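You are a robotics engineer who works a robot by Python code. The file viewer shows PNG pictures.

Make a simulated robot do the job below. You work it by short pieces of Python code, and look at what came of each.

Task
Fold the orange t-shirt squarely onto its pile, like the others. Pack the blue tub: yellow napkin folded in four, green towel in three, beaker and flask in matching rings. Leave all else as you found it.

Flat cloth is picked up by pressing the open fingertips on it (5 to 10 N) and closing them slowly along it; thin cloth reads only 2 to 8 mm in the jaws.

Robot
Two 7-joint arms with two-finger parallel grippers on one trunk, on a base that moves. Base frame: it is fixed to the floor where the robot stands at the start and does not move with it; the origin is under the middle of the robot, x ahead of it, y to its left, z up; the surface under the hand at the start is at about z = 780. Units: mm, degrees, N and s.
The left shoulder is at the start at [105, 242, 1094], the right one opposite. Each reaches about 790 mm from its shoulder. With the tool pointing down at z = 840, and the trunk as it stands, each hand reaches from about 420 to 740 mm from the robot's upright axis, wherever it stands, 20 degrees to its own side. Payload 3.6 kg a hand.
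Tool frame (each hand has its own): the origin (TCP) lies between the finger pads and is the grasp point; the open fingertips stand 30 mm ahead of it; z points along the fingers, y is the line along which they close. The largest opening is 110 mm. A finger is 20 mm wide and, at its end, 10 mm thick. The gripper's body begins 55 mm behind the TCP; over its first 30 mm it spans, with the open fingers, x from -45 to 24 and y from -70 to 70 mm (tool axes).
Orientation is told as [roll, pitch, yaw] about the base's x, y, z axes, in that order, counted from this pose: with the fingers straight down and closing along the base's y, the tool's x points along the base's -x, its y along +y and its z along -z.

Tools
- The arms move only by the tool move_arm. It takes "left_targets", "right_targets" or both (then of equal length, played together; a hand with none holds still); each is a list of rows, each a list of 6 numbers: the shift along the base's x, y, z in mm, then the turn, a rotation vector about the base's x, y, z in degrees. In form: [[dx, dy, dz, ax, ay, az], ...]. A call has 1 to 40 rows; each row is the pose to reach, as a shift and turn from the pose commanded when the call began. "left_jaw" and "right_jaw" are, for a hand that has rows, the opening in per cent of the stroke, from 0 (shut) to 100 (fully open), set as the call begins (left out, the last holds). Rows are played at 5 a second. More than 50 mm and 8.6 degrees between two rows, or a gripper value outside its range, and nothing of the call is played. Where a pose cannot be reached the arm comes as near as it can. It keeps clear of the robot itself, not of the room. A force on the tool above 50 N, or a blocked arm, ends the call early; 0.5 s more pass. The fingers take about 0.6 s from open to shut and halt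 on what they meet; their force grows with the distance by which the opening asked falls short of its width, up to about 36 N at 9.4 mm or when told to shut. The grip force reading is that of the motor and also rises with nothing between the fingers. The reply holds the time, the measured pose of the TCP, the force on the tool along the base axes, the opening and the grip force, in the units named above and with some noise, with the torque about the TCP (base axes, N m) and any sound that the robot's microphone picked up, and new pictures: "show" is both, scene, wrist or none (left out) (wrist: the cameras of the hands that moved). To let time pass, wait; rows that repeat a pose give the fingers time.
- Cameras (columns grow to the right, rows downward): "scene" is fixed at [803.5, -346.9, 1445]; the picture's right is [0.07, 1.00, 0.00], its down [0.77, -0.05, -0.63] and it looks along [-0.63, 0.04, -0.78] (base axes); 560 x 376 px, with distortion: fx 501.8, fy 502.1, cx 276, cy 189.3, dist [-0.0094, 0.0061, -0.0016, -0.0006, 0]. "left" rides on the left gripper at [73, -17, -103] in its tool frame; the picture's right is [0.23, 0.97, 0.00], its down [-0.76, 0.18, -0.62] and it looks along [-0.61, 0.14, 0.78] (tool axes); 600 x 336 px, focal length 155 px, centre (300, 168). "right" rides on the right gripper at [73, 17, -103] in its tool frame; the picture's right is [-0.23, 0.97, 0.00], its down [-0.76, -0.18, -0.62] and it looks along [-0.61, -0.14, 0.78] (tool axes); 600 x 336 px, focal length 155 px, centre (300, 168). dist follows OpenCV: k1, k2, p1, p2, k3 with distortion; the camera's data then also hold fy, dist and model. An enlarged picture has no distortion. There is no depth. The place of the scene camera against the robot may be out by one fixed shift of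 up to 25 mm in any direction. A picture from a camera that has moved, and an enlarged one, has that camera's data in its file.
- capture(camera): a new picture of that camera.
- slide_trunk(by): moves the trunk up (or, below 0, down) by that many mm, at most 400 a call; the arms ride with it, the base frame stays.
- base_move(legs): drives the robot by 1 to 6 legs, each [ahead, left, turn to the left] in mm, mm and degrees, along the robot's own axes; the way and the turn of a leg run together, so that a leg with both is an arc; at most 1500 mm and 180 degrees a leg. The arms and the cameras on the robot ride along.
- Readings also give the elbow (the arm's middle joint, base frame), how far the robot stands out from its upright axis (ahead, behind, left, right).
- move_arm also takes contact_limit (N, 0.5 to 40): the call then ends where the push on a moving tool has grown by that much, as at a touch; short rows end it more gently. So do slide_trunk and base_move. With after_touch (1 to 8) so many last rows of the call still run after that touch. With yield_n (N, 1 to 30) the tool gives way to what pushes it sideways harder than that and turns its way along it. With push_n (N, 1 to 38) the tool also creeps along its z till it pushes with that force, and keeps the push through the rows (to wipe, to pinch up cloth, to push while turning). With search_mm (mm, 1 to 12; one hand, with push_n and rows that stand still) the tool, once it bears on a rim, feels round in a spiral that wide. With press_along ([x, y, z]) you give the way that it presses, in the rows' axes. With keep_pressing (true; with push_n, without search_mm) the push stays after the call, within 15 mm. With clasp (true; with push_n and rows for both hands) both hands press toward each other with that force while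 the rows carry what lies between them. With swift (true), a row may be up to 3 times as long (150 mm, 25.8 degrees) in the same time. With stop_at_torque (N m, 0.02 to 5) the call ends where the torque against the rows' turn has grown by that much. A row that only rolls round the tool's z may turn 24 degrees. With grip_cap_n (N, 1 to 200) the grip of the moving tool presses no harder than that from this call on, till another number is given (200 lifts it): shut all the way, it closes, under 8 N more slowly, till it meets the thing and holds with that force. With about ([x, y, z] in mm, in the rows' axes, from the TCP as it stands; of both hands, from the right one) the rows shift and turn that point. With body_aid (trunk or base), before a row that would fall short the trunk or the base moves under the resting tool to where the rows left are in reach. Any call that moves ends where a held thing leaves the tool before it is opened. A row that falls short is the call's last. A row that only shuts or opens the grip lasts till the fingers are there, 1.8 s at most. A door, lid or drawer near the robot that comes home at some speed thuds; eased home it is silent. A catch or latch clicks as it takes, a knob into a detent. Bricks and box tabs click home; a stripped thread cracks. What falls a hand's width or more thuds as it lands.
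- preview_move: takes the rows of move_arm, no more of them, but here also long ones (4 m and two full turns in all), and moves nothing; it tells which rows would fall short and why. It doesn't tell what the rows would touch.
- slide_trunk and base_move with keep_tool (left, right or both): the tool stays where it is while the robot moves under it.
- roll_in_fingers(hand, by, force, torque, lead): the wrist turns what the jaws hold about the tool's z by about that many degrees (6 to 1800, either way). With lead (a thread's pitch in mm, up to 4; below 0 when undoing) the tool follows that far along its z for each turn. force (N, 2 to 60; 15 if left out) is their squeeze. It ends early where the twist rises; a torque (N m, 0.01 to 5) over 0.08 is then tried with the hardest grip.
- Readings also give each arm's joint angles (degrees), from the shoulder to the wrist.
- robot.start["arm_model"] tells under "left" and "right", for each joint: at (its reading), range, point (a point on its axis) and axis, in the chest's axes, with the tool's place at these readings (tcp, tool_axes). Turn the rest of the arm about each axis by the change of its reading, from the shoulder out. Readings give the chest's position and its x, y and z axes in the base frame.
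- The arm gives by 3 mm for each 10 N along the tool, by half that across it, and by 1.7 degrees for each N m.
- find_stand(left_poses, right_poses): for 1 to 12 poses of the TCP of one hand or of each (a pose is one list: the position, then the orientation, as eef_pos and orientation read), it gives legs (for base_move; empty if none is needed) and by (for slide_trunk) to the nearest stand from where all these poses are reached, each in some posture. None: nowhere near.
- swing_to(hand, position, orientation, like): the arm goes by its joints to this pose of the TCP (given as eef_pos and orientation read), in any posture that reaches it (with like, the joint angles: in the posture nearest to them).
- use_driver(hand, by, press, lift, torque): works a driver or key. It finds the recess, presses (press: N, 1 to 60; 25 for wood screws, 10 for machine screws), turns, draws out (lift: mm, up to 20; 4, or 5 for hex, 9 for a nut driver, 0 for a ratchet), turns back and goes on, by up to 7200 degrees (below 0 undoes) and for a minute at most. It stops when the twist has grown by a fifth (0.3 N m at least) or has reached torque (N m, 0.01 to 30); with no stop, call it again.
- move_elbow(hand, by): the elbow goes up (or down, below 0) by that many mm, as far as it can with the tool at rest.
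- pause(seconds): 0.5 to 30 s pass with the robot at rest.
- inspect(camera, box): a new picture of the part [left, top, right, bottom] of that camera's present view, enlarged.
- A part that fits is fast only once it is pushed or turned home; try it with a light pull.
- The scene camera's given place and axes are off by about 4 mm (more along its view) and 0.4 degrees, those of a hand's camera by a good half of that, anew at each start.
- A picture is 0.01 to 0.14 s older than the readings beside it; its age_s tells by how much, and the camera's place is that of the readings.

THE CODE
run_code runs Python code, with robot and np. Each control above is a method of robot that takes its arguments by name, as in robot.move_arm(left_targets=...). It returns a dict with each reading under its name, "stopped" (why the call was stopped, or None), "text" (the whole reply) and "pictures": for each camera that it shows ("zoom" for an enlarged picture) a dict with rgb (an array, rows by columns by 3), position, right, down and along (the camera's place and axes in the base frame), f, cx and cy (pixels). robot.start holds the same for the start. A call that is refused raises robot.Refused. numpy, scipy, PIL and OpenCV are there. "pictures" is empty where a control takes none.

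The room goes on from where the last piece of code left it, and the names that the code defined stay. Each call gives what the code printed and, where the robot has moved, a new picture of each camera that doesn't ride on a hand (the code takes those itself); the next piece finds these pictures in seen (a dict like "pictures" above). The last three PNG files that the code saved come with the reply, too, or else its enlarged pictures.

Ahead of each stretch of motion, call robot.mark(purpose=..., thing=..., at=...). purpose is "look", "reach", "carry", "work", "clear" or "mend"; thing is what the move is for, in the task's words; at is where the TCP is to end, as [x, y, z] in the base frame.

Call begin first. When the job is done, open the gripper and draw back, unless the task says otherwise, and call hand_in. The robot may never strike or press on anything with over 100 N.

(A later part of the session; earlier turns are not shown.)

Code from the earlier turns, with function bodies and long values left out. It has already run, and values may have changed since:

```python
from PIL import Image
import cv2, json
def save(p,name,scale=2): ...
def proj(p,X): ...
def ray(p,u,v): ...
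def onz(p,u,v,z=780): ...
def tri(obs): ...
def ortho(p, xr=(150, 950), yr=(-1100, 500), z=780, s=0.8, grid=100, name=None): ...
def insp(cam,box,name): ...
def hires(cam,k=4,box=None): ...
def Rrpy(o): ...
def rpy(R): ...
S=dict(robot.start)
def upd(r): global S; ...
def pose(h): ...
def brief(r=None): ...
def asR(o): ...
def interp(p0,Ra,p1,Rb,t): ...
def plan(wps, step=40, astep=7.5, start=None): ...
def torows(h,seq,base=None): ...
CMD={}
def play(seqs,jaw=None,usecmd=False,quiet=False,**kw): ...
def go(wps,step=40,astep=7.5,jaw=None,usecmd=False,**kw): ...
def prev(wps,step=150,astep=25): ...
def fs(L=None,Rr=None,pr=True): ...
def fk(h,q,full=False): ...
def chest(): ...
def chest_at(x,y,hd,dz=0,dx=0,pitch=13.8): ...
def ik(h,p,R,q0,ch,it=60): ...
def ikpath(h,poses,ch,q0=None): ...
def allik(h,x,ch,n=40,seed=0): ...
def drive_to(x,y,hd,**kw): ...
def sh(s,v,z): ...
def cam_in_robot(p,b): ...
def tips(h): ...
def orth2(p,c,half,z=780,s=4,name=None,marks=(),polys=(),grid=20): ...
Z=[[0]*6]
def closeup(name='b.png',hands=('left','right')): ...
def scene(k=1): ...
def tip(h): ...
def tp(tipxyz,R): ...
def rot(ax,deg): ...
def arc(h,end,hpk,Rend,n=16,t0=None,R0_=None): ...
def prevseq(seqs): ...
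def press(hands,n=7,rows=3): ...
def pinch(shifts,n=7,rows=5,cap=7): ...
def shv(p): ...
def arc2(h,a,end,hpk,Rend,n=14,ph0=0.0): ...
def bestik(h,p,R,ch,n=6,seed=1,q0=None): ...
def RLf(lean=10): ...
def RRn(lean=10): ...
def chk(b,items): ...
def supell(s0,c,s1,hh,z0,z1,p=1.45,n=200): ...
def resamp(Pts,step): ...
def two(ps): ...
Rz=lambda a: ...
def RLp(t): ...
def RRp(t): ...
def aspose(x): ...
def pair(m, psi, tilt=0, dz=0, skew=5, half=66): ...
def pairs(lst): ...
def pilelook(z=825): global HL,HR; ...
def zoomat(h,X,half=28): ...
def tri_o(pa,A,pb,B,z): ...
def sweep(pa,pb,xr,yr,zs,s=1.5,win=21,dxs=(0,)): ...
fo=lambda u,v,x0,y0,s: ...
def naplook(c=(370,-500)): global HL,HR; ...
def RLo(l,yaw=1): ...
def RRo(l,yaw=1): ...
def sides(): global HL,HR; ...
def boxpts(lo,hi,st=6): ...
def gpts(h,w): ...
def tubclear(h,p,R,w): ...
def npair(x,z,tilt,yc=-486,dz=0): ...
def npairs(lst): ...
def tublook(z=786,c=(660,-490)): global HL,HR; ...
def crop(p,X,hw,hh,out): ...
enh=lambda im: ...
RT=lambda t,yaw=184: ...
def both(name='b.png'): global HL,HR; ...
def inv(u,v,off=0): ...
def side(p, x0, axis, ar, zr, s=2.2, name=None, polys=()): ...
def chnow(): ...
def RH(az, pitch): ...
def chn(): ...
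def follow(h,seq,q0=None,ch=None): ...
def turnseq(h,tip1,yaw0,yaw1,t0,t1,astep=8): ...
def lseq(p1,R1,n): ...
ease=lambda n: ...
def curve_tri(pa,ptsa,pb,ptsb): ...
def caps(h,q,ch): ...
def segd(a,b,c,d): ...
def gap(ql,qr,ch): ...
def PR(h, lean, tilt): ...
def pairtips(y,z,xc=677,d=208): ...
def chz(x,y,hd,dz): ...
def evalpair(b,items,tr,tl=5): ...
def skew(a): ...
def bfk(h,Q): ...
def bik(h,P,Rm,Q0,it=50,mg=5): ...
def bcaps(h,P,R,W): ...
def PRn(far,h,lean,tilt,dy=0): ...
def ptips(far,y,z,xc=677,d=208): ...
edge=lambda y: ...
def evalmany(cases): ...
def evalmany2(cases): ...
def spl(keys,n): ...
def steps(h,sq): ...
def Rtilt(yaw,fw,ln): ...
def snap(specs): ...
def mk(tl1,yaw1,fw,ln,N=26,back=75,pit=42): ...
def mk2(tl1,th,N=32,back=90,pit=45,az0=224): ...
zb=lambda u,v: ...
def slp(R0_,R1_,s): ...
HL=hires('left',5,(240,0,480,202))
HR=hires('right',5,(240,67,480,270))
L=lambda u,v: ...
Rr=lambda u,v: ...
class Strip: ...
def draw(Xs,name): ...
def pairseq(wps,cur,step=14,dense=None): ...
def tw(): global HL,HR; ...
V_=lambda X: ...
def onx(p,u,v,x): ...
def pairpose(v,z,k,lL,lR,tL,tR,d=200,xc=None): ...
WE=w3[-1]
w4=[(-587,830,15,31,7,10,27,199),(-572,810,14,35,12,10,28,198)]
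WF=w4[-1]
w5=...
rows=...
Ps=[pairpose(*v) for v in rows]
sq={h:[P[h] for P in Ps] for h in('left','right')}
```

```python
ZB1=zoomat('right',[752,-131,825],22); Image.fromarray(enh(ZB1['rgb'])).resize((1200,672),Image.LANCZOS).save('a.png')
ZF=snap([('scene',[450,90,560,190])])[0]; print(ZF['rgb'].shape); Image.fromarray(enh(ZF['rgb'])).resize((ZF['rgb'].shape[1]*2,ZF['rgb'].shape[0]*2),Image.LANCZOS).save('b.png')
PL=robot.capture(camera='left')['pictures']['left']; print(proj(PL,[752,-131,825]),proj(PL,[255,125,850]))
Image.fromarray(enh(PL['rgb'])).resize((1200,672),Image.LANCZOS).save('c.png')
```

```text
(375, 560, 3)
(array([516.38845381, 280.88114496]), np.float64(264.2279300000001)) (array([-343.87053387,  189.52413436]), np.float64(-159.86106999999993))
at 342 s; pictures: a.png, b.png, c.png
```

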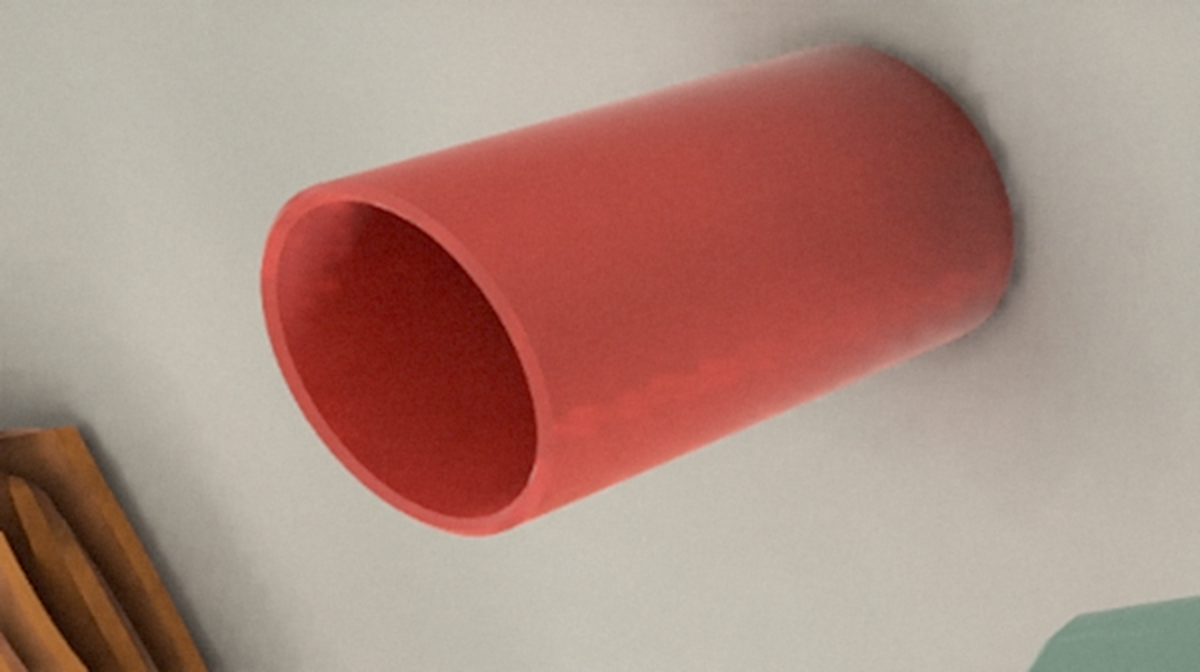

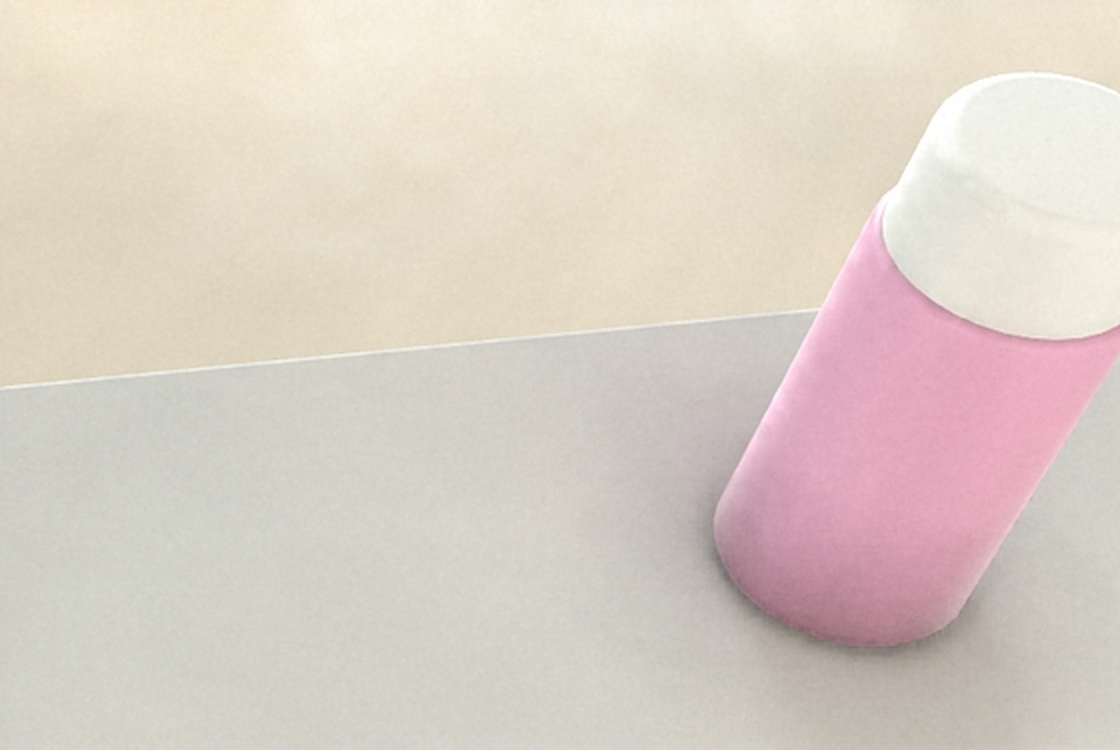

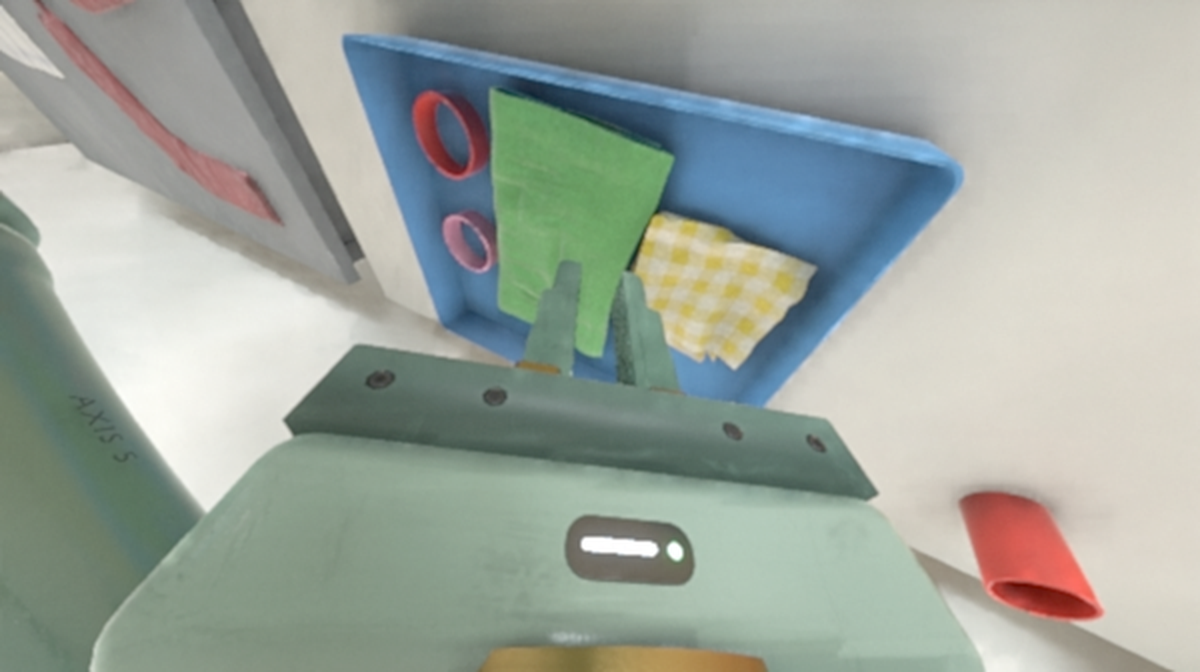

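```python
from scipy.optimize import least_squares
def circ_res(p,pts,c,z,r,k=2): return [np.linalg.norm(onz(p,u/k-0.25,v/k-0.25,z)[:2]-c)-r for u,v in pts]
ZB2=zoomat('left',[752,-131,825],40); Image.fromarray(enh(ZB2['rgb'])).resize((1200,672),Image.LANCZOS).save('a.png')
topR=[(262,270),(275,218),(310,187),(270,335),(305,410),(370,490),(440,530),(480,536),(520,522),(552,450),(535,350),(480,260),(400,200)]
botR=[(850,44),(900,60),(960,108),(1000,175),(1014,240),(1002,295)]
topL=[(982,585),(990,597),(1020,610),(1060,619),(1095,618),(1103,610),(1075,592),(1020,578)]; botL=[(961,503),(975,493),(1010,492),(1040,502)]
f=lambda x:np.r_[circ_res(ZB1,topR,x[:2],x[2],x[3]),circ_res(ZB1,botR,x[:2],781,x[4]),0.4*np.array(circ_res(PL,topL,x[:2],x[2],x[3])),0.4*np.array(circ_res(PL,botL,x[:2],781,x[4]))]
o=least_squares(f,[752,-131,870,30,26]); print('beaker',o.x.round(1),np.abs(o.fun).max().round(1)); BK=o.x
botF=[(714,530),(730,578),(780,620),(840,644),(900,643),(950,622)]; shF=[(884,235),(915,283),(980,325),(1050,340),(1110,330)]; topF=[(975,82),(1030,72),(1090,80)]
f=lambda x:np.r_[circ_res(ZF,botF,x[:2],781,x[2]),circ_res(ZF,shF,x[:2],x[3],x[4]),circ_res(ZF,topF,x[:2],x[5],x[4]-2)]
o=least_squares(f,[255,125,26,880,24,905]); print('flask',o.x.round(1),np.abs(o.fun).max().round(1)); FL=o.x
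```

```text
beaker [ 758.6 -136.8  852.4   28.9   30.4] 3.0
flask [255.1 123.4  28.3 880.   27.1 908.9] 0.6
at 342 s; pictures: a.png
```

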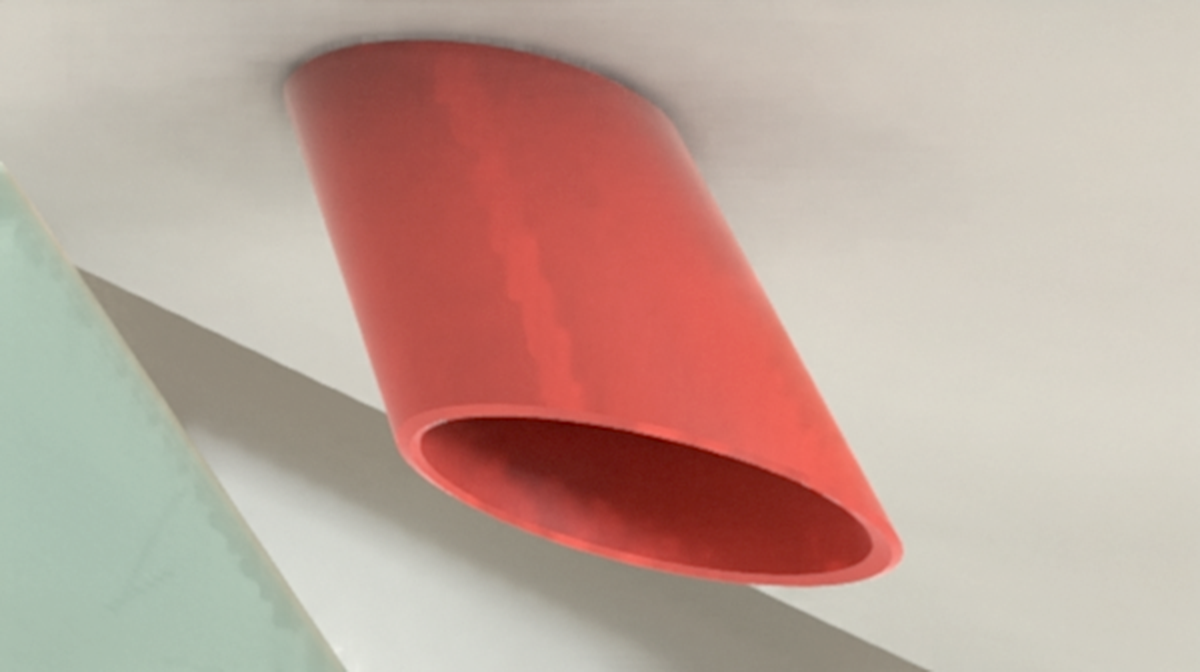

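```python
def RG(h,az,t): return Rz(az)@rot([0,1,0],-t)@Rrpy([0,0,180 if h=='right' else 0])
def tryb(b,dz,items):
    ch=chz(*b,dz); s=''
    for h,p,R in items:
        q,e,a,el=bestik(h,np.array(p,float),R,ch,n=3); s+=' | %s %.0f/%.0f %s'%(h[0],e,a,q.round().astype(int).tolist())
    print(b,s)
for b in[(35,-330,28),(38,-370,30),(35,-330,22),(40,-400,34)]:
    for tl_ in(10,):
        tryb(b,40,[('right',(750,-143,852),RG('right',35,25)),('left',(255,123,882),RG('left',35,tl_)),('left',(245,117,970),RG('left',35,tl_))])
for b in[(63,-715,0),(63,-715,-6),(62,-690,-6)]:
    tryb(b,40,[('right',(592,-753,857),RG('right',20,25)),('right',(592,-753,940),RG('right',20,25)),('left',(705,-745,886),RG('left',-22,10)),('left',(705,-745,960),RG('left',-22,10))])
```

```text
(35, -330, 28)  | r 0/0 [78, 16, -60, 54, 72, -84, -130] | l 0/0 [107, 72, -111, 133, 97, -88, 97] | l 0/0 [122, 74, -107, 137, 118, -101, 101]
(38, -370, 30)  | r 0/0 [79, 12, -61, 47, 71, -82, -131] | l 0/0 [105, 72, -108, 126, 99, -87, 87] | l 0/0 [120, 75, -105, 130, 117, -101, 91]
(35, -330, 22)  | r 0/0 [82, 3, -62, 37, 71, -78, -140] | l 0/0 [107, 83, -111, 138, 95, -90, 97] | l 0/0 [124, 86, -107, 142, 120, -107, 102]
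(40, -400, 34)  | r 0/0 [79, 14, -60, 48, 70, -82, -128] | l 0/0 [104, 67, -105, 118, 101, -85, 80] | l 0/0 [117, 70, -103, 122, 117, -99, 84]
(63, -715, 0)  | r 0/0 [67, 21, -68, 104, 75, -107, -95] | r 0/0 [76, 20, -65, 107, 90, -120, -86] | l 0/0 [98, -6, -98, 42, 114, -87, 53] | l 0/0 [106, -5, -96, 44, 121, -95, 56]
(63, -715, -6)  | r 0/0 [69, 13, -70, 97, 74, -105, -100] | r 0/0 [78, 12, -66, 100, 88, -117, -92] | l 0/0 [100, 7, -99, 57, 113, -86, 61] | l 0/0 [107, 8, -98, 59, 121, -94, 64]
(62, -690, -6)  | r 0/0 [69, 16, -69, 99, 74, -104, -102] | r 0/0 [77, 16, -65, 103, 89, -117, -94] | l 0/0 [99, 2, -99, 51, 113, -87, 60] | l 0/0 [107, 2, -98, 53, 121, -94, 63]
at 342 s; pictures: none, as the robot has not moved
```

```python
robot.mark(purpose='reach',thing='beaker and flask',at=[728,-158,935])
r=drive_to(38,-375,30)
RB=RG('right',33,24); RF=RG('left',35,10)
gB=np.array([758.6,-136.8,826.])-30*RB[:,2]; gF=np.array([255.1,123.4,855.])-30*RF[:,2]
print(gB,gF,tip('left'),tip('right'))
```

```text
t 344.4 stopped: None base [32.1, -378.5, 30.4] trunk [-254.0, 509.0]
  left [506.9, -119.3, 956.7] [-24.5, -9.0, 14.7] F [-0.4, -0.4, -0.4] w 18.1 gf 0.1 elb [211.2, 97.0, 1131.9] q [100, 20, -90, 87, 120, -77, 69]
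  right [697.2, -100.2, 956.0] [-11.0, 24.5, -173.8] F [0.0, 0.2, -0.2] w 19.9 gf 0.2 elb [507.1, -404.0, 1068.0] q [86, 8, -58, 56, 74, -100, -88]
[ 748.36645846 -143.44573958  853.40636373] [250.83267221 120.41198491 884.54423259] [ 514.18764791 -130.24991402  929.73725587] [708.72257759 -93.19029919 929.20271842]
at 344 s; pictures: scene
```

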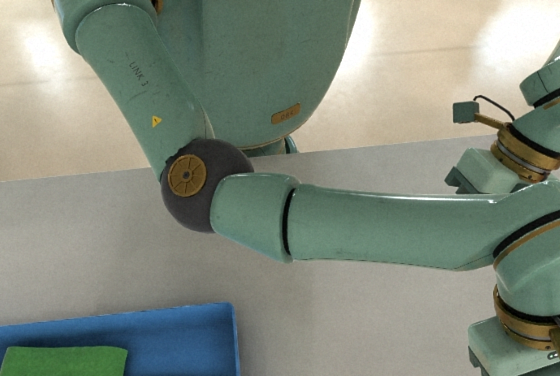

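```python
N=12; pl,Rl=pose('left'); pr,Rr_=pose('right'); pF=gF+[0,0,85]; pB=gB+[0,0,58]
sl=[(pl+(pF-pl)*s+np.array([0,0,18])*np.sin(np.pi*s),slp(Rl,RF,s)) for s in ease(N)]
sr=[(pr+(pB-pr)*s+np.array([0,0,8])*np.sin(np.pi*s),slp(Rr_,RB,s)) for s in ease(N)]
print(steps('left',sl),steps('right',sr),follow('left',sl),follow('right',sr))
robot.mark(purpose='reach',thing='beaker and flask',at=gB.round().tolist())
if prevseq({'left':sl,'right':sr}):
    play({'left':sl,'right':sr},jaw={'left':78,'right':78})
    ZB1=zoomat('right',[758,-137,835],45); ZF1=zoomat('left',[255,123,860],62)
    def ring3(p,c,z,r,im,col=(0,255,255),k=2):
        a=np.linspace(0,2*np.pi,60); X=np.c_[c[0]+r*np.cos(a),c[1]+r*np.sin(a),np.full(60,z)]
        for u in (proj(p,X)[0]+0.25)*k: cv2.circle(im,tuple(u.round().astype(int)),1,col,-1)
    def big(p): return cv2.resize(enh(p['rgb']),None,fx=2,fy=2,interpolation=cv2.INTER_CUBIC)
    im=big(ZB1); ring3(ZB1,BK[:2],BK[2],BK[3],im); Image.fromarray(im).save('a.png')
    im=big(ZF1); ring3(ZF1,FL[:2],781,FL[2],im); ring3(ZF1,FL[:2],FL[3],FL[4],im); ring3(ZF1,FL[:2],FL[5],FL[4]-2,im); Image.fromarray(im).save('b.png')
```

```text
(np.float64(39.0), np.float64(3.8)) (np.float64(9.3), np.float64(2.7)) ([117, 72, -105, 126, 117, -100, 89], np.float64(0.0), [-53, 185, 1164]) ([85, 11, -59, 45, 75, -90, -127], np.float64(0.2), [512, -418, 1063])
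every row is in reach
t 347.2 stopped: None base [32.2, -378.5, 30.4] trunk [-254.0, 509.0]
  left [250.8, 119.6, 969.7] [-0.1, -9.9, 35.1] F [-0.4, -0.6, -0.1] w 85.3 gf 0.0 elb [-53.9, 184.0, 1160.9] q [116, 73, -102, 126, 117, -100, 89]
  right [748.3, -144.3, 911.4] [-0.2, 23.9, -147.0] F [0.3, 0.0, -0.1] w 85.7 gf 0.0 elb [513.1, -419.9, 1062.9] q [84, 11, -58, 46, 75, -91, -127]
  > left joints allow a turn about the tool's z of: [260.0, -80.0]
  > right joints allow a turn about the tool's z of: [310.0, -40.0]
at 347 s; pictures: scene, a.png, b.png
```

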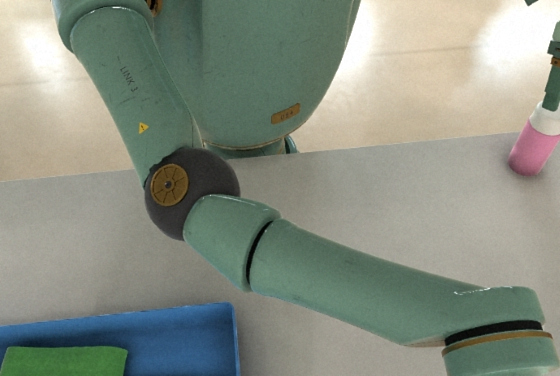

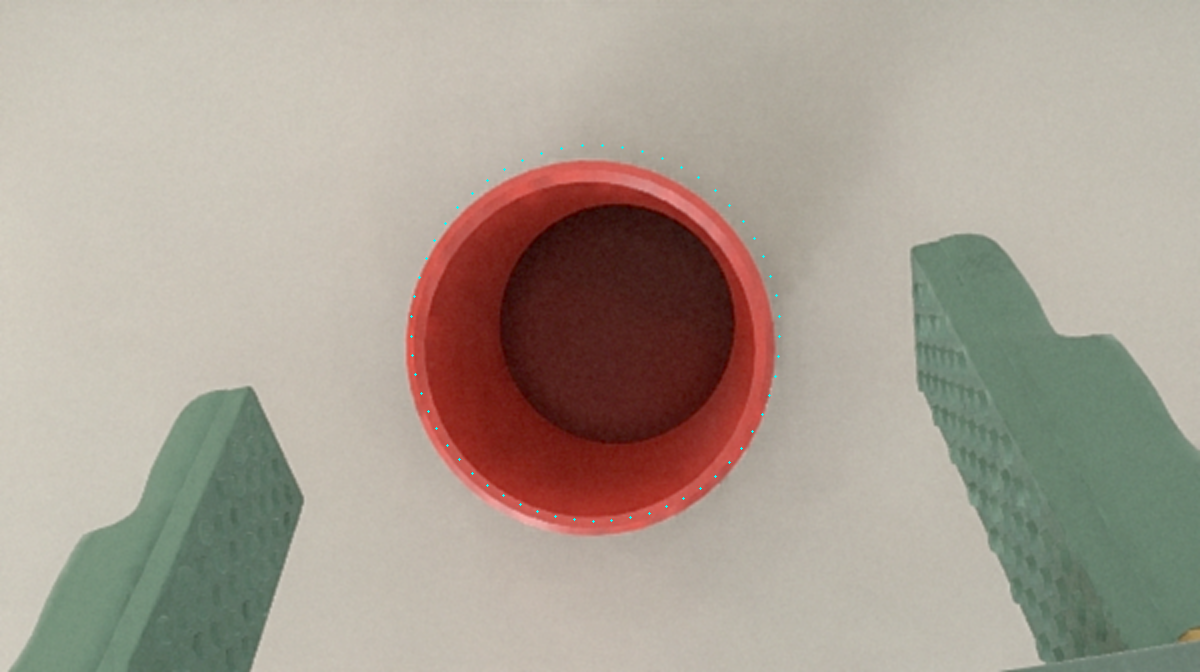

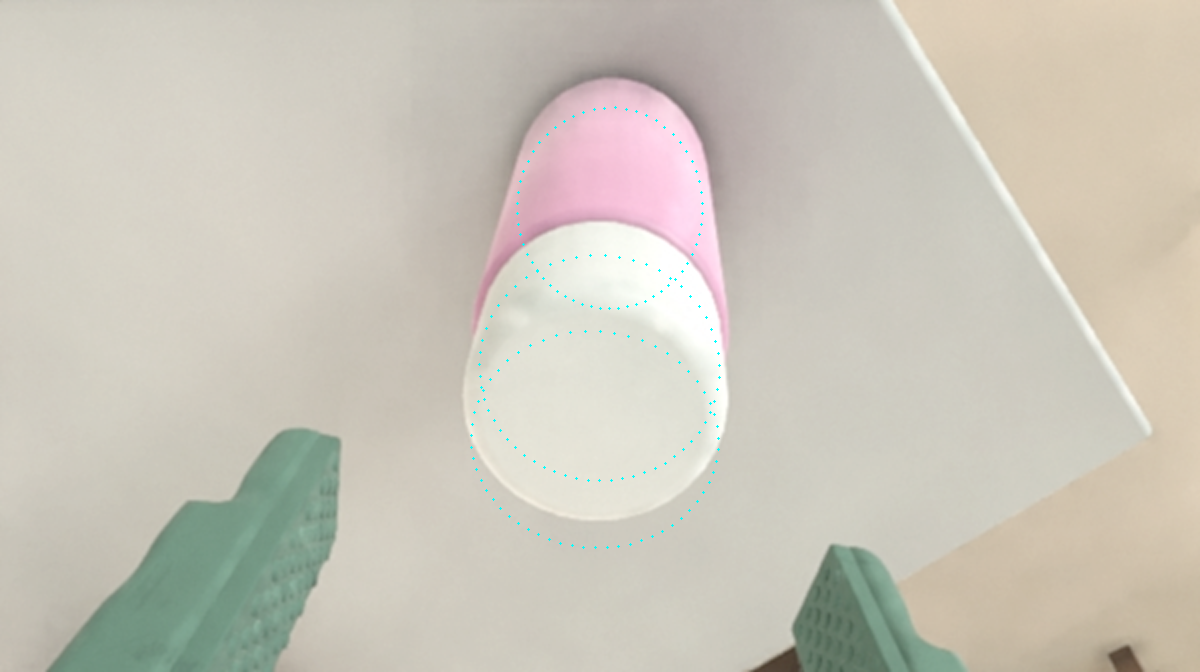

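```python
topB=[(406,345),(420,275),(460,212),(520,172),(590,159),(660,172),(720,212),(762,275),(775,345),(760,422),(720,482),(655,523),(590,535),(525,522),(462,483),(421,420)]
o=least_squares(lambda x:circ_res(ZB1,topB,x[:2],853,x[2]),[758,-137,29]); print('beaker',o.x.round(1),np.abs(o.fun).max().round(2)); cB=o.x[:2]
botF=[(524,140),(545,104),(580,82),(615,76),(655,86),(690,118),(704,150)]; shF=[(490,280),(520,246),(560,227),(605,220),(650,229),(690,255),(716,295)]; topF=[(464,410),(480,460),(530,504),(595,520),(660,504),(710,458),(727,405)]
f=lambda x:np.r_[circ_res(ZF1,botF,x[:2],780,x[2]),circ_res(ZF1,shF,x[:2],x[3],x[4]),circ_res(ZF1,topF,x[:2],x[5],x[4]-0.5)]
o=least_squares(f,[255,125,28,880,27,905]); print('flask',o.x.round(1),np.abs(o.fun).max().round(2)); FL1=o.x
```

```text
beaker [ 756.5 -137.    29. ] 0.22
flask [250.5 118.5  28.9 879.7  27.1 905.6] 0.57
at 347 s; pictures: none, as the robot has not moved
```

```python
cF=FL1[:2]
gB=np.r_[cB,838.]-17*RB[:,2]; gF=np.r_[cF,866.]-16*RF[:,2]
pl,Rl=pose('left'); pr,Rr_=pose('right'); N=7
def down(p0,p1,R,N): return [(np.r_[p0[:2]+(p1-p0)[:2]*min(1,2.5*s),p0[2]+(p1[2]-p0[2])*s],R) for s in ease(N)]
sq={'left':down(pl,gF,RF,N),'right':down(pr,gB,RB,N)}; print(gB,gF)
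robot.mark(purpose='reach',thing='beaker and flask',at=gB.round().tolist())
if prevseq(sq):
    r=play(sq,jaw={'left':70,'right':70})
    if not r['stopped']:
        r=upd(robot.move_arm(left_targets=Z*2,right_targets=Z*2,left_jaw=0,right_jaw=0,grip_cap_n=14)); brief(r)
        ZB1=zoomat('right',[758,-137,845],50); ZF1=zoomat('left',[250,118,860],75)
        Image.fromarray(big(ZB1)).save('a.png'); Image.fromarray(big(ZF1)).save('b.png')
```

```text
[ 750.65800217 -140.75252384  853.53027278] [248.21101313 116.9202699  881.75692405]
every row is in reach
t 349.2 stopped: None base [32.2, -378.5, 30.4] trunk [-254.0, 509.0]
  left [247.8, 117.5, 881.9] [0.2, -10.0, 35.0] F [-0.3, -0.6, -0.3] w 78.5 gf 0.1 elb [-45.9, 186.0, 1136.0] q [105, 72, -109, 126, 98, -86, 87]
  right [750.6, -140.8, 853.1] [0.1, 24.2, -147.0] F [0.5, -0.2, 0.5] w 77.0 gf 0.2 elb [501.0, -405.9, 1042.9] q [81, 8, -60, 38, 70, -80, -133]
  > left joints allow a turn about the tool's z of: [260.0, -80.0]
  > right joints allow a turn about the tool's z of: [320.0, -40.0]
t 351.1 stopped: None base [32.1, -378.5, 30.4] trunk [-254.0, 509.0]
  left [248.0, 117.1, 882.1] [0.2, -10.2, 35.0] F [-1.0, 0.0, 1.2] w 57.0 gf 14.0 elb [-46.9, 186.0, 1136.1] q [105, 72, -108, 126, 98, -86, 87]
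  right [751.1, -140.8, 853.8] [0.1, 24.0, -147.0] F [0.9, 0.5, 1.9] w 57.0 gf 13.2 elb [500.8, -404.9, 1044.0] q [81, 7, -60, 37, 70, -80, -133]
  > left joints allow a turn about the tool's z of: [260.0, -80.0]
  > right joints allow a turn about the tool's z of: [320.0, -40.0]
at 351 s; pictures: scene, a.png, b.png
```

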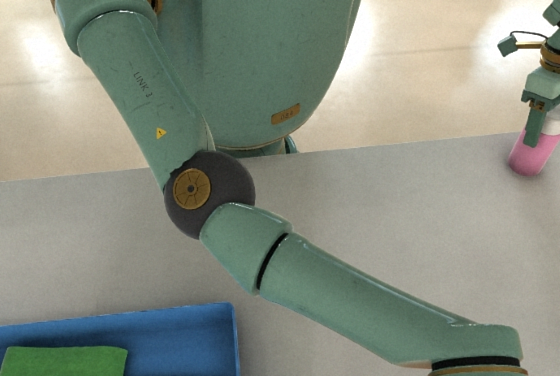

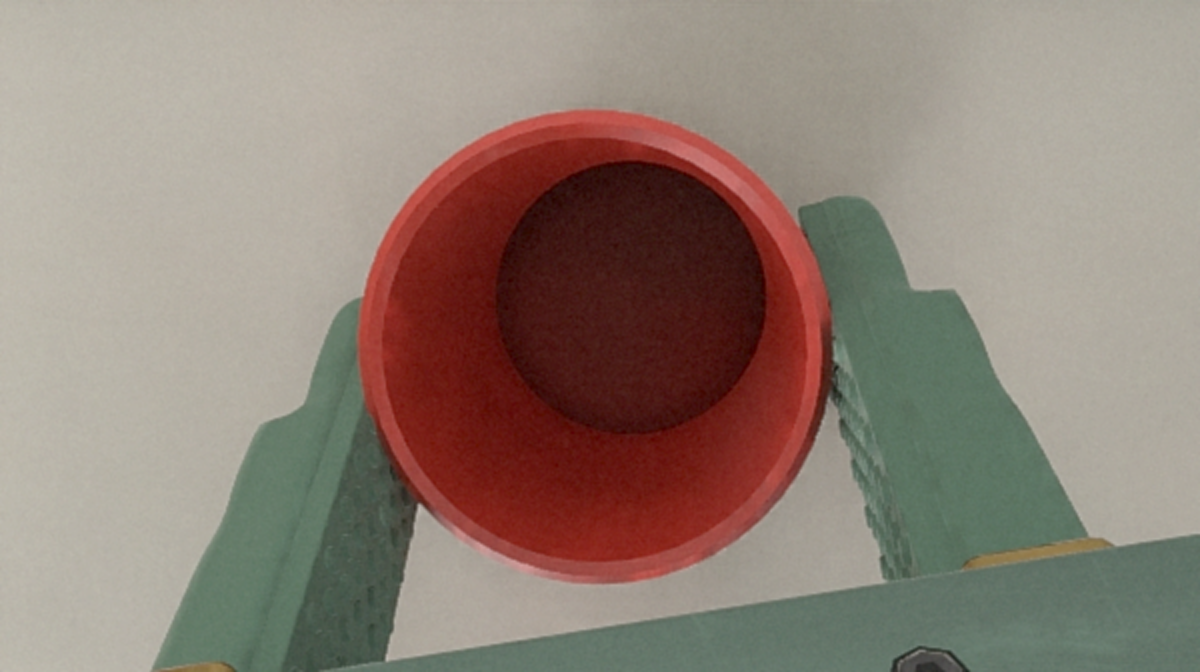

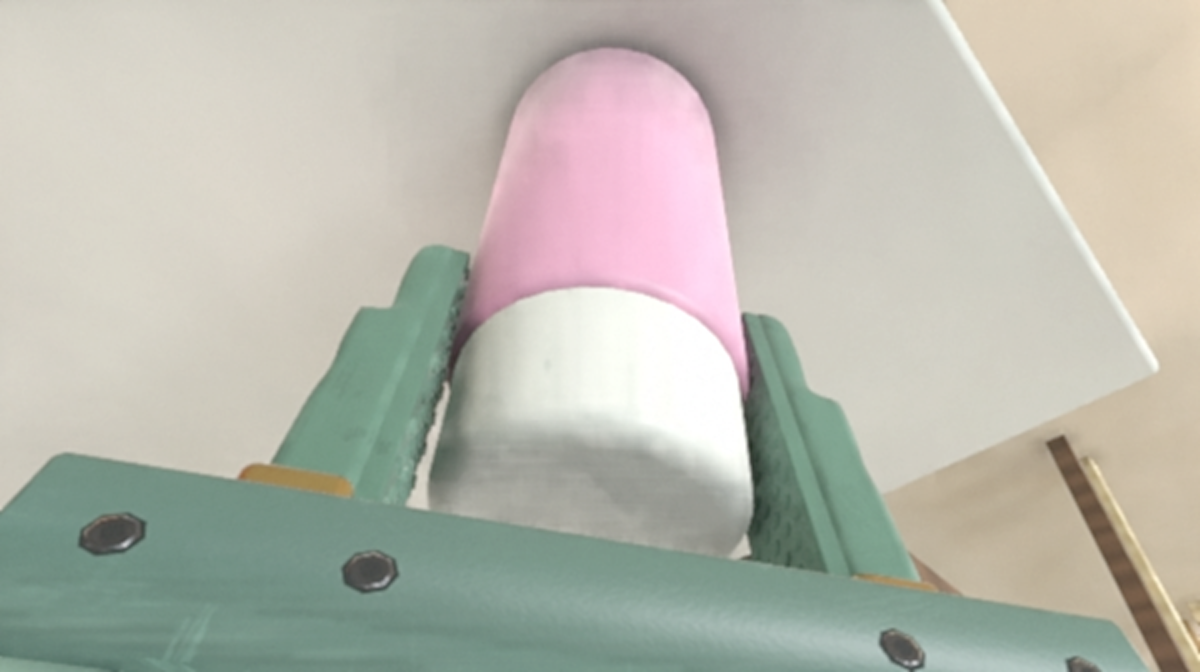

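```python
pl,Rl=pose('left'); pr,Rr_=pose('right')
topB=[(359,345),(378,258),(428,182),(505,128),(595,110),(685,128),(762,180),(812,258),(831,345),(812,440),(760,518),(682,567),(597,583),(510,566),(432,515),(378,435)]
o=least_squares(lambda x:circ_res(ZB1,topB,x[:2],x[2],29),[757,-137,853]); print('beaker',o.x.round(1),np.abs(o.fun).max().round(2)); oB=Rr_.T@(np.r_[o.x[:2],780]-pr); uB=Rr_.T@[0,0,1]
botF=[(514,115),(535,78),(570,55),(612,47),(655,57),(692,85),(712,125)]; shF=[(462,350),(490,315),(540,293),(595,286),(655,297),(705,326),(738,372)]
o=least_squares(lambda x:np.r_[circ_res(ZF1,botF,x[:2],780,28.7),circ_res(ZF1,shF,x[:2],x[2],27.1)],[250,118,880]); print('flask',o.x.round(1),np.abs(o.fun).max().round(2)); oF=Rl.T@(np.r_[o.x[:2],780]-pl); uF=Rl.T@[0,0,1]
REF={'right':robot.inspect(camera='right',box=[210,60,390,161])['pictures']['zoom']['rgb'],'left':robot.inspect(camera='left',box=[210,40,390,141])['pictures']['zoom']['rgb']}
B0=np.array(S['robot x, y, heading']); B1=np.array([60,-700,-4.])
def xfer(p,R,a,b): 
    Q=Rz(b[2]-a[2]); return Q@(np.array(p,float)-[a[0],a[1],0])+[b[0],b[1],0],Q@R
RBp=Rz(22-33)@Rr_; RFp=Rz(-18-35)@Rl
pRp=np.array([599,-750,868.])-RBp@oB; pLp=np.array([690,-560,880.])-RFp@oF
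tR=xfer(pRp,RBp,B1,B0); tL=xfer(pLp,RFp,B1,B0); print(tR[0],tL[0])
N=14
def liftto(p0,R0_,p1,R1,N):
    K=spl([[0,*p0,0],[0.25,p0[0],p0[1],p0[2]+45,0],[0.5,*(p0+(p1-p0)*[0.3,0.3,0.95]),0.3],[1,*p1,1]],200)
    return [(K[min(199,int(s*200)-1),:3],slp(R0_,R1,K[min(199,int(s*200)-1),3])) for s in ease(N)]
sq={'left':liftto(pl,Rl,*tL,N),'right':liftto(pr,Rr_,*tR,N)}
fl=follow('left',sq['left']); fr=follow('right',sq['right']); print(steps('left',sq['left']),steps('right',sq['right']),fl,fr,gap(fl[0],fr[0],chn()))
robot.mark(purpose='carry',thing='beaker and flask',at=pRp.round().tolist())
def slipcheck(name='a.png'):
    a=robot.inspect(camera='right',box=[210,60,390,161])['pictures']['zoom']['rgb']; b=robot.inspect(camera='left',box=[210,40,390,141])['pictures']['zoom']['rgb']
    Image.fromarray(enh(np.vstack([np.hstack([REF['right'],a]),np.hstack([REF['left'],b])]))).save(name)
if prevseq(sq): play(sq); slipcheck()
```

```text
beaker [ 755.9 -137.2  851.8] 0.3
flask [250.9 118.7 878.2] 0.29
[ 502.10583501 -120.45679721  941.8       ] [469.52408816  92.32976172 982.1       ]
(np.float64(35.1), np.float64(2.7)) (np.float64(37.7), np.float64(3.4)) ([110, 33, -97, 81, 121, -96, 63], np.float64(0.3), [154, 140, 1173]) ([77, 16, -65, 102, 90, -117, -95], np.float64(0.2), [511, -453, 1021]) 107.0216330430045
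every row is in reach
t 354.5 stopped: None base [32.2, -378.5, 30.4] trunk [-254.0, 509.0]
  left [469.8, 92.3, 981.3] [0.0, -10.1, 16.6] F [-0.5, -0.3, -1.8] w 57.0 gf 13.7 elb [153.1, 139.9, 1170.2] q [109, 33, -96, 81, 120, -97, 64]
  right [501.5, -119.8, 941.8] [0.2, 24.0, -123.9] F [-0.1, -0.3, -0.7] w 57.0 gf 13.5 elb [515.1, -453.9, 1028.9] q [78, 17, -67, 102, 90, -115, -94]
  > left joints allow a turn about the tool's z of: [250.0, -130.0]
  > right joints allow a turn about the tool's z of: [260.0, -70.0]
at 355 s; pictures: scene, a.png
```

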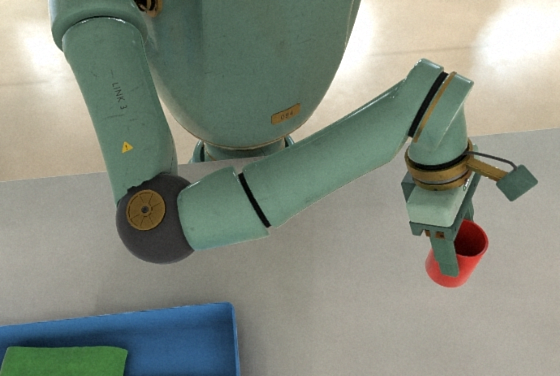

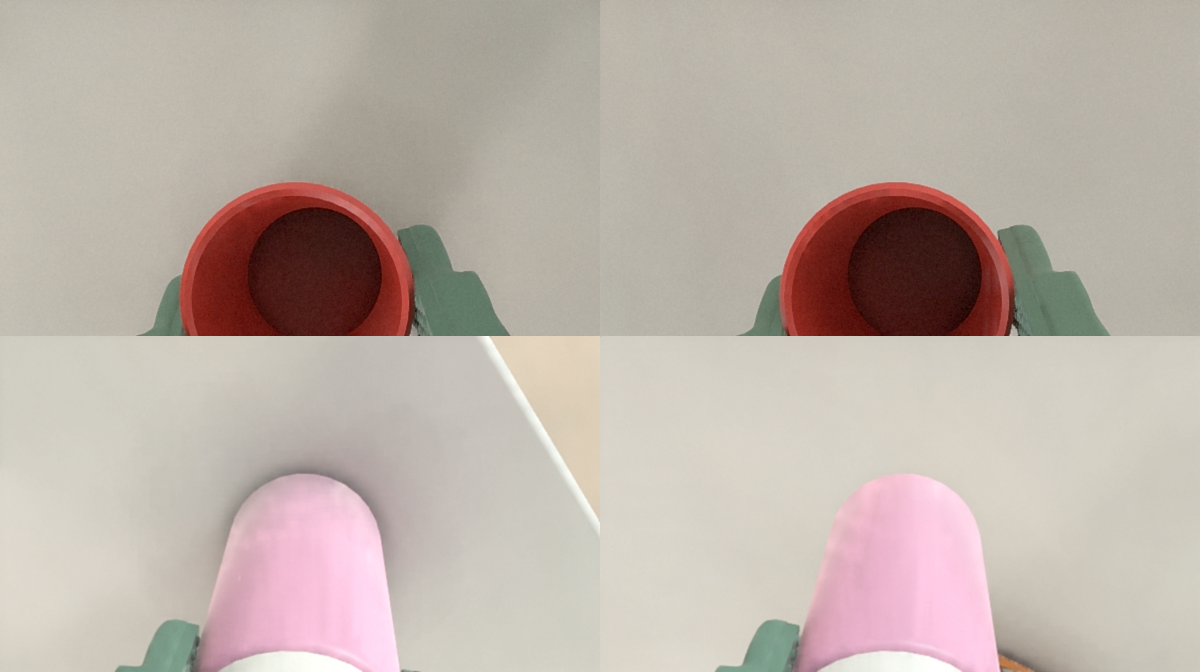

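```python
def leg(a,b):
    th=np.radians(b[2]-a[2]); d=(Rz(-a[2])@[b[0]-a[0],b[1]-a[1],0])[:2]
    if abs(th)>1e-3: d=np.linalg.solve(np.array([[np.sin(th),-(1-np.cos(th))],[1-np.cos(th),np.sin(th)]])/th,d)
    return [float(d[0]),float(d[1]),float(b[2]-a[2])]
B0=np.array(S['robot x, y, heading']); Bm=np.array([38,-540,13.]); B1=np.array([58,-695,-4.])
robot.mark(purpose='carry',thing='beaker and flask',at=pRp.round().tolist())
r=upd(robot.base_move(legs=[leg(B0,Bm),leg(Bm,B1)])); brief(r); CMD.clear()
both('a.png'); slipcheck('b.png')
```

```text
t 357.4 stopped: None base [61.4, -700.4, -3.9] trunk [-254.0, 509.0]
  left [685.6, -552.5, 981.7] [0.0, -10.1, -17.5] F [-0.7, -0.4, -1.8] w 57.0 gf 14.1 elb [450.1, -334.9, 1170.1] q [109, 33, -96, 81, 120, -97, 64]
  right [593.1, -746.5, 941.4] [0.2, 24.2, -157.5] F [-0.2, -0.8, -0.7] w 57.0 gf 13.7 elb [416.0, -1030.8, 1027.9] q [78, 17, -67, 102, 90, -115, -95]
at 357 s; pictures: scene, a.png, b.png
```

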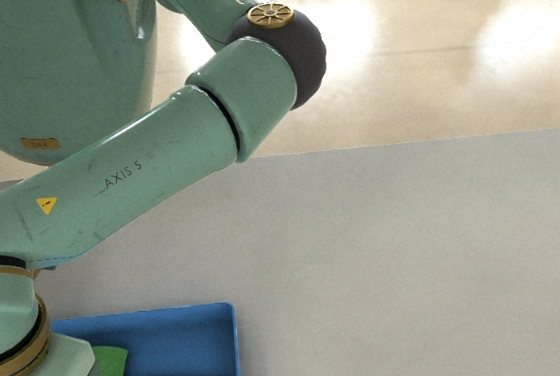

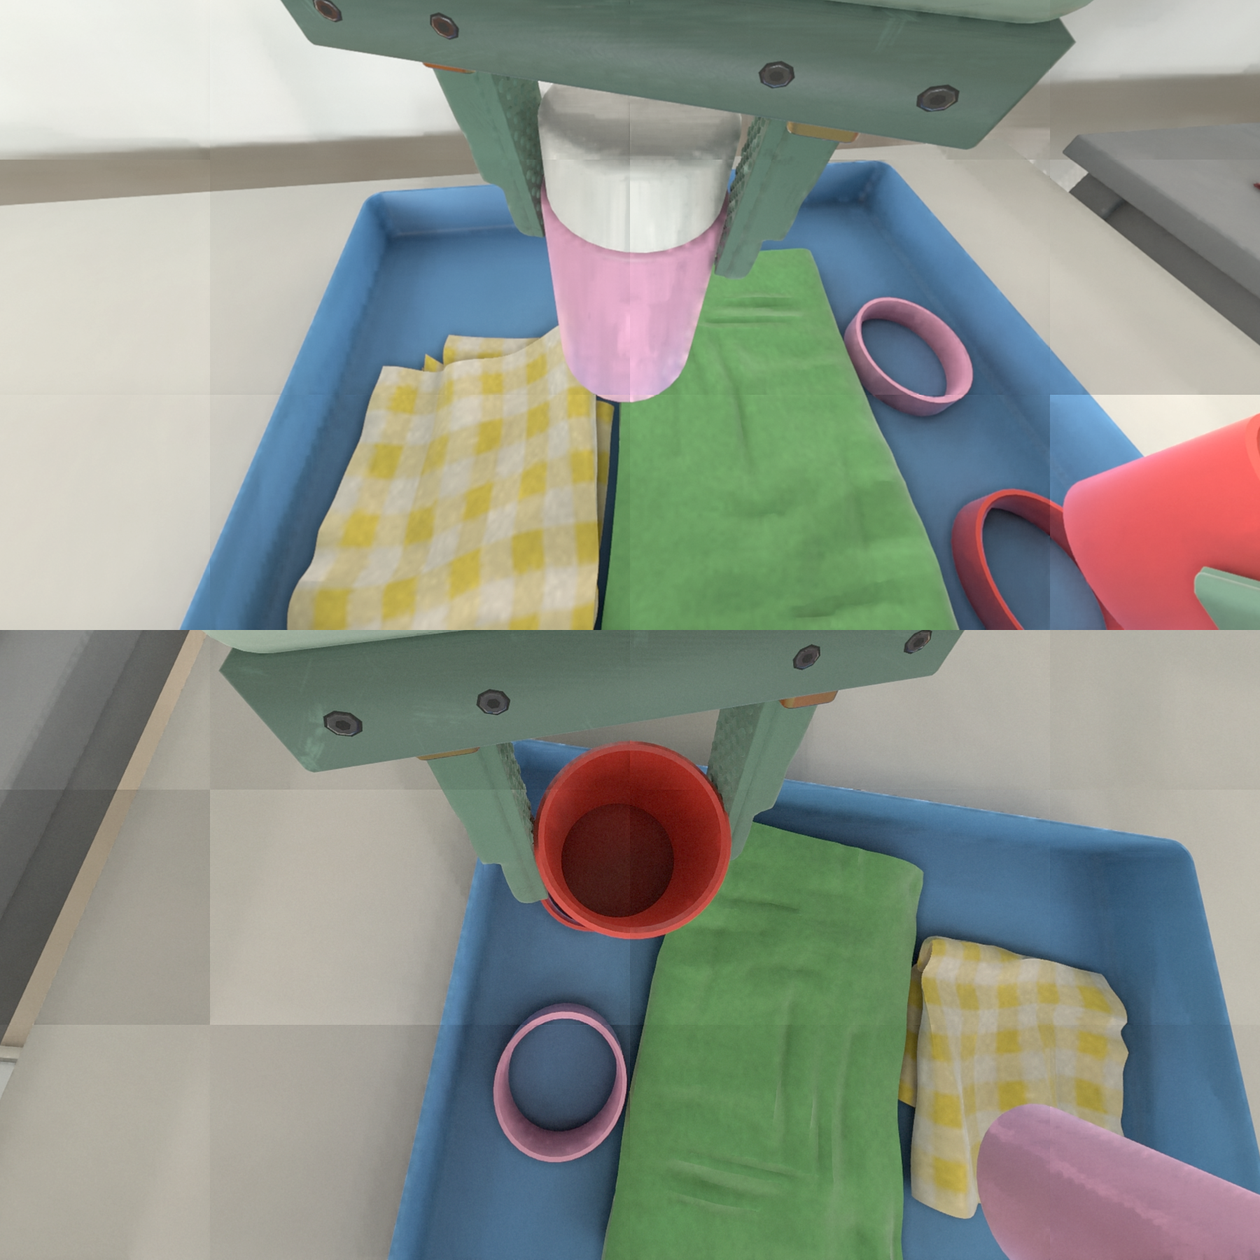

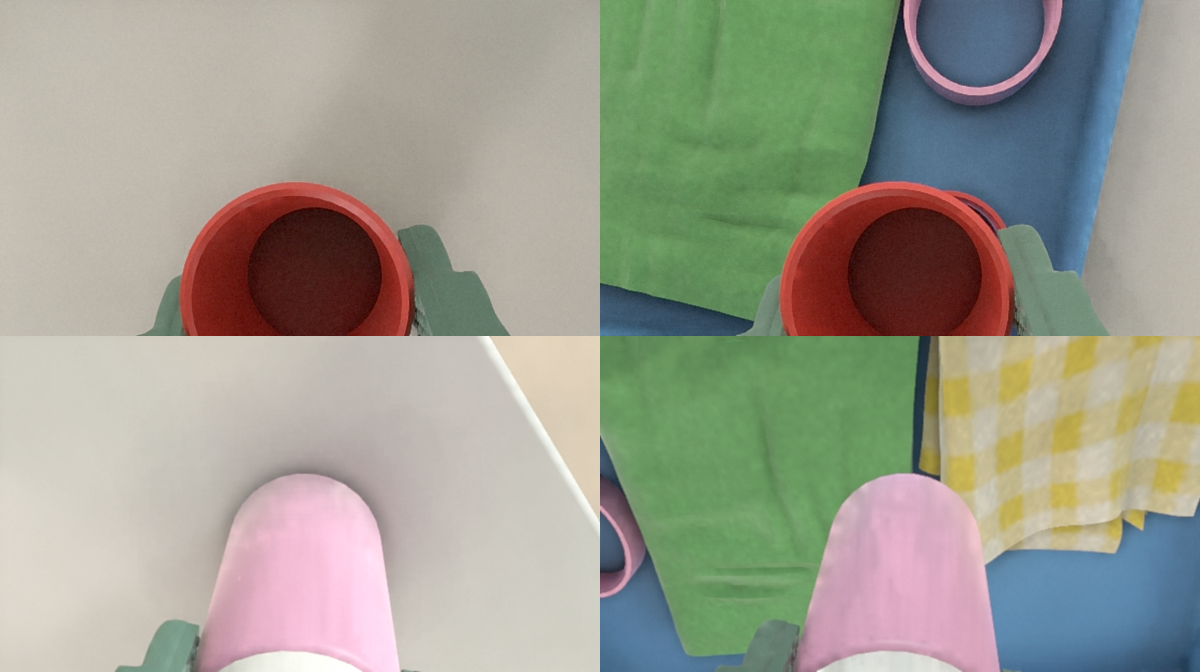

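```python
ZR=zoomat('right',[655,-748,806],50); ZL=zoomat('left',[600,-750,830],48); ZLp=zoomat('left',[705,-745,800],22)
Image.fromarray(big(ZR)).save('a.png'); Image.fromarray(big(ZL)).save('b.png'); Image.fromarray(big(ZLp)).save('c.png')
pr,Rr_=pose('right'); print(pr+Rr_@oB, Rr_@uB)
```

```text
[ 598.76770638 -743.84404713  867.62082503] [-3.83457899e-03  1.37471333e-04  9.99992639e-01]
at 357 s; pictures: a.png, b.png, c.png
```

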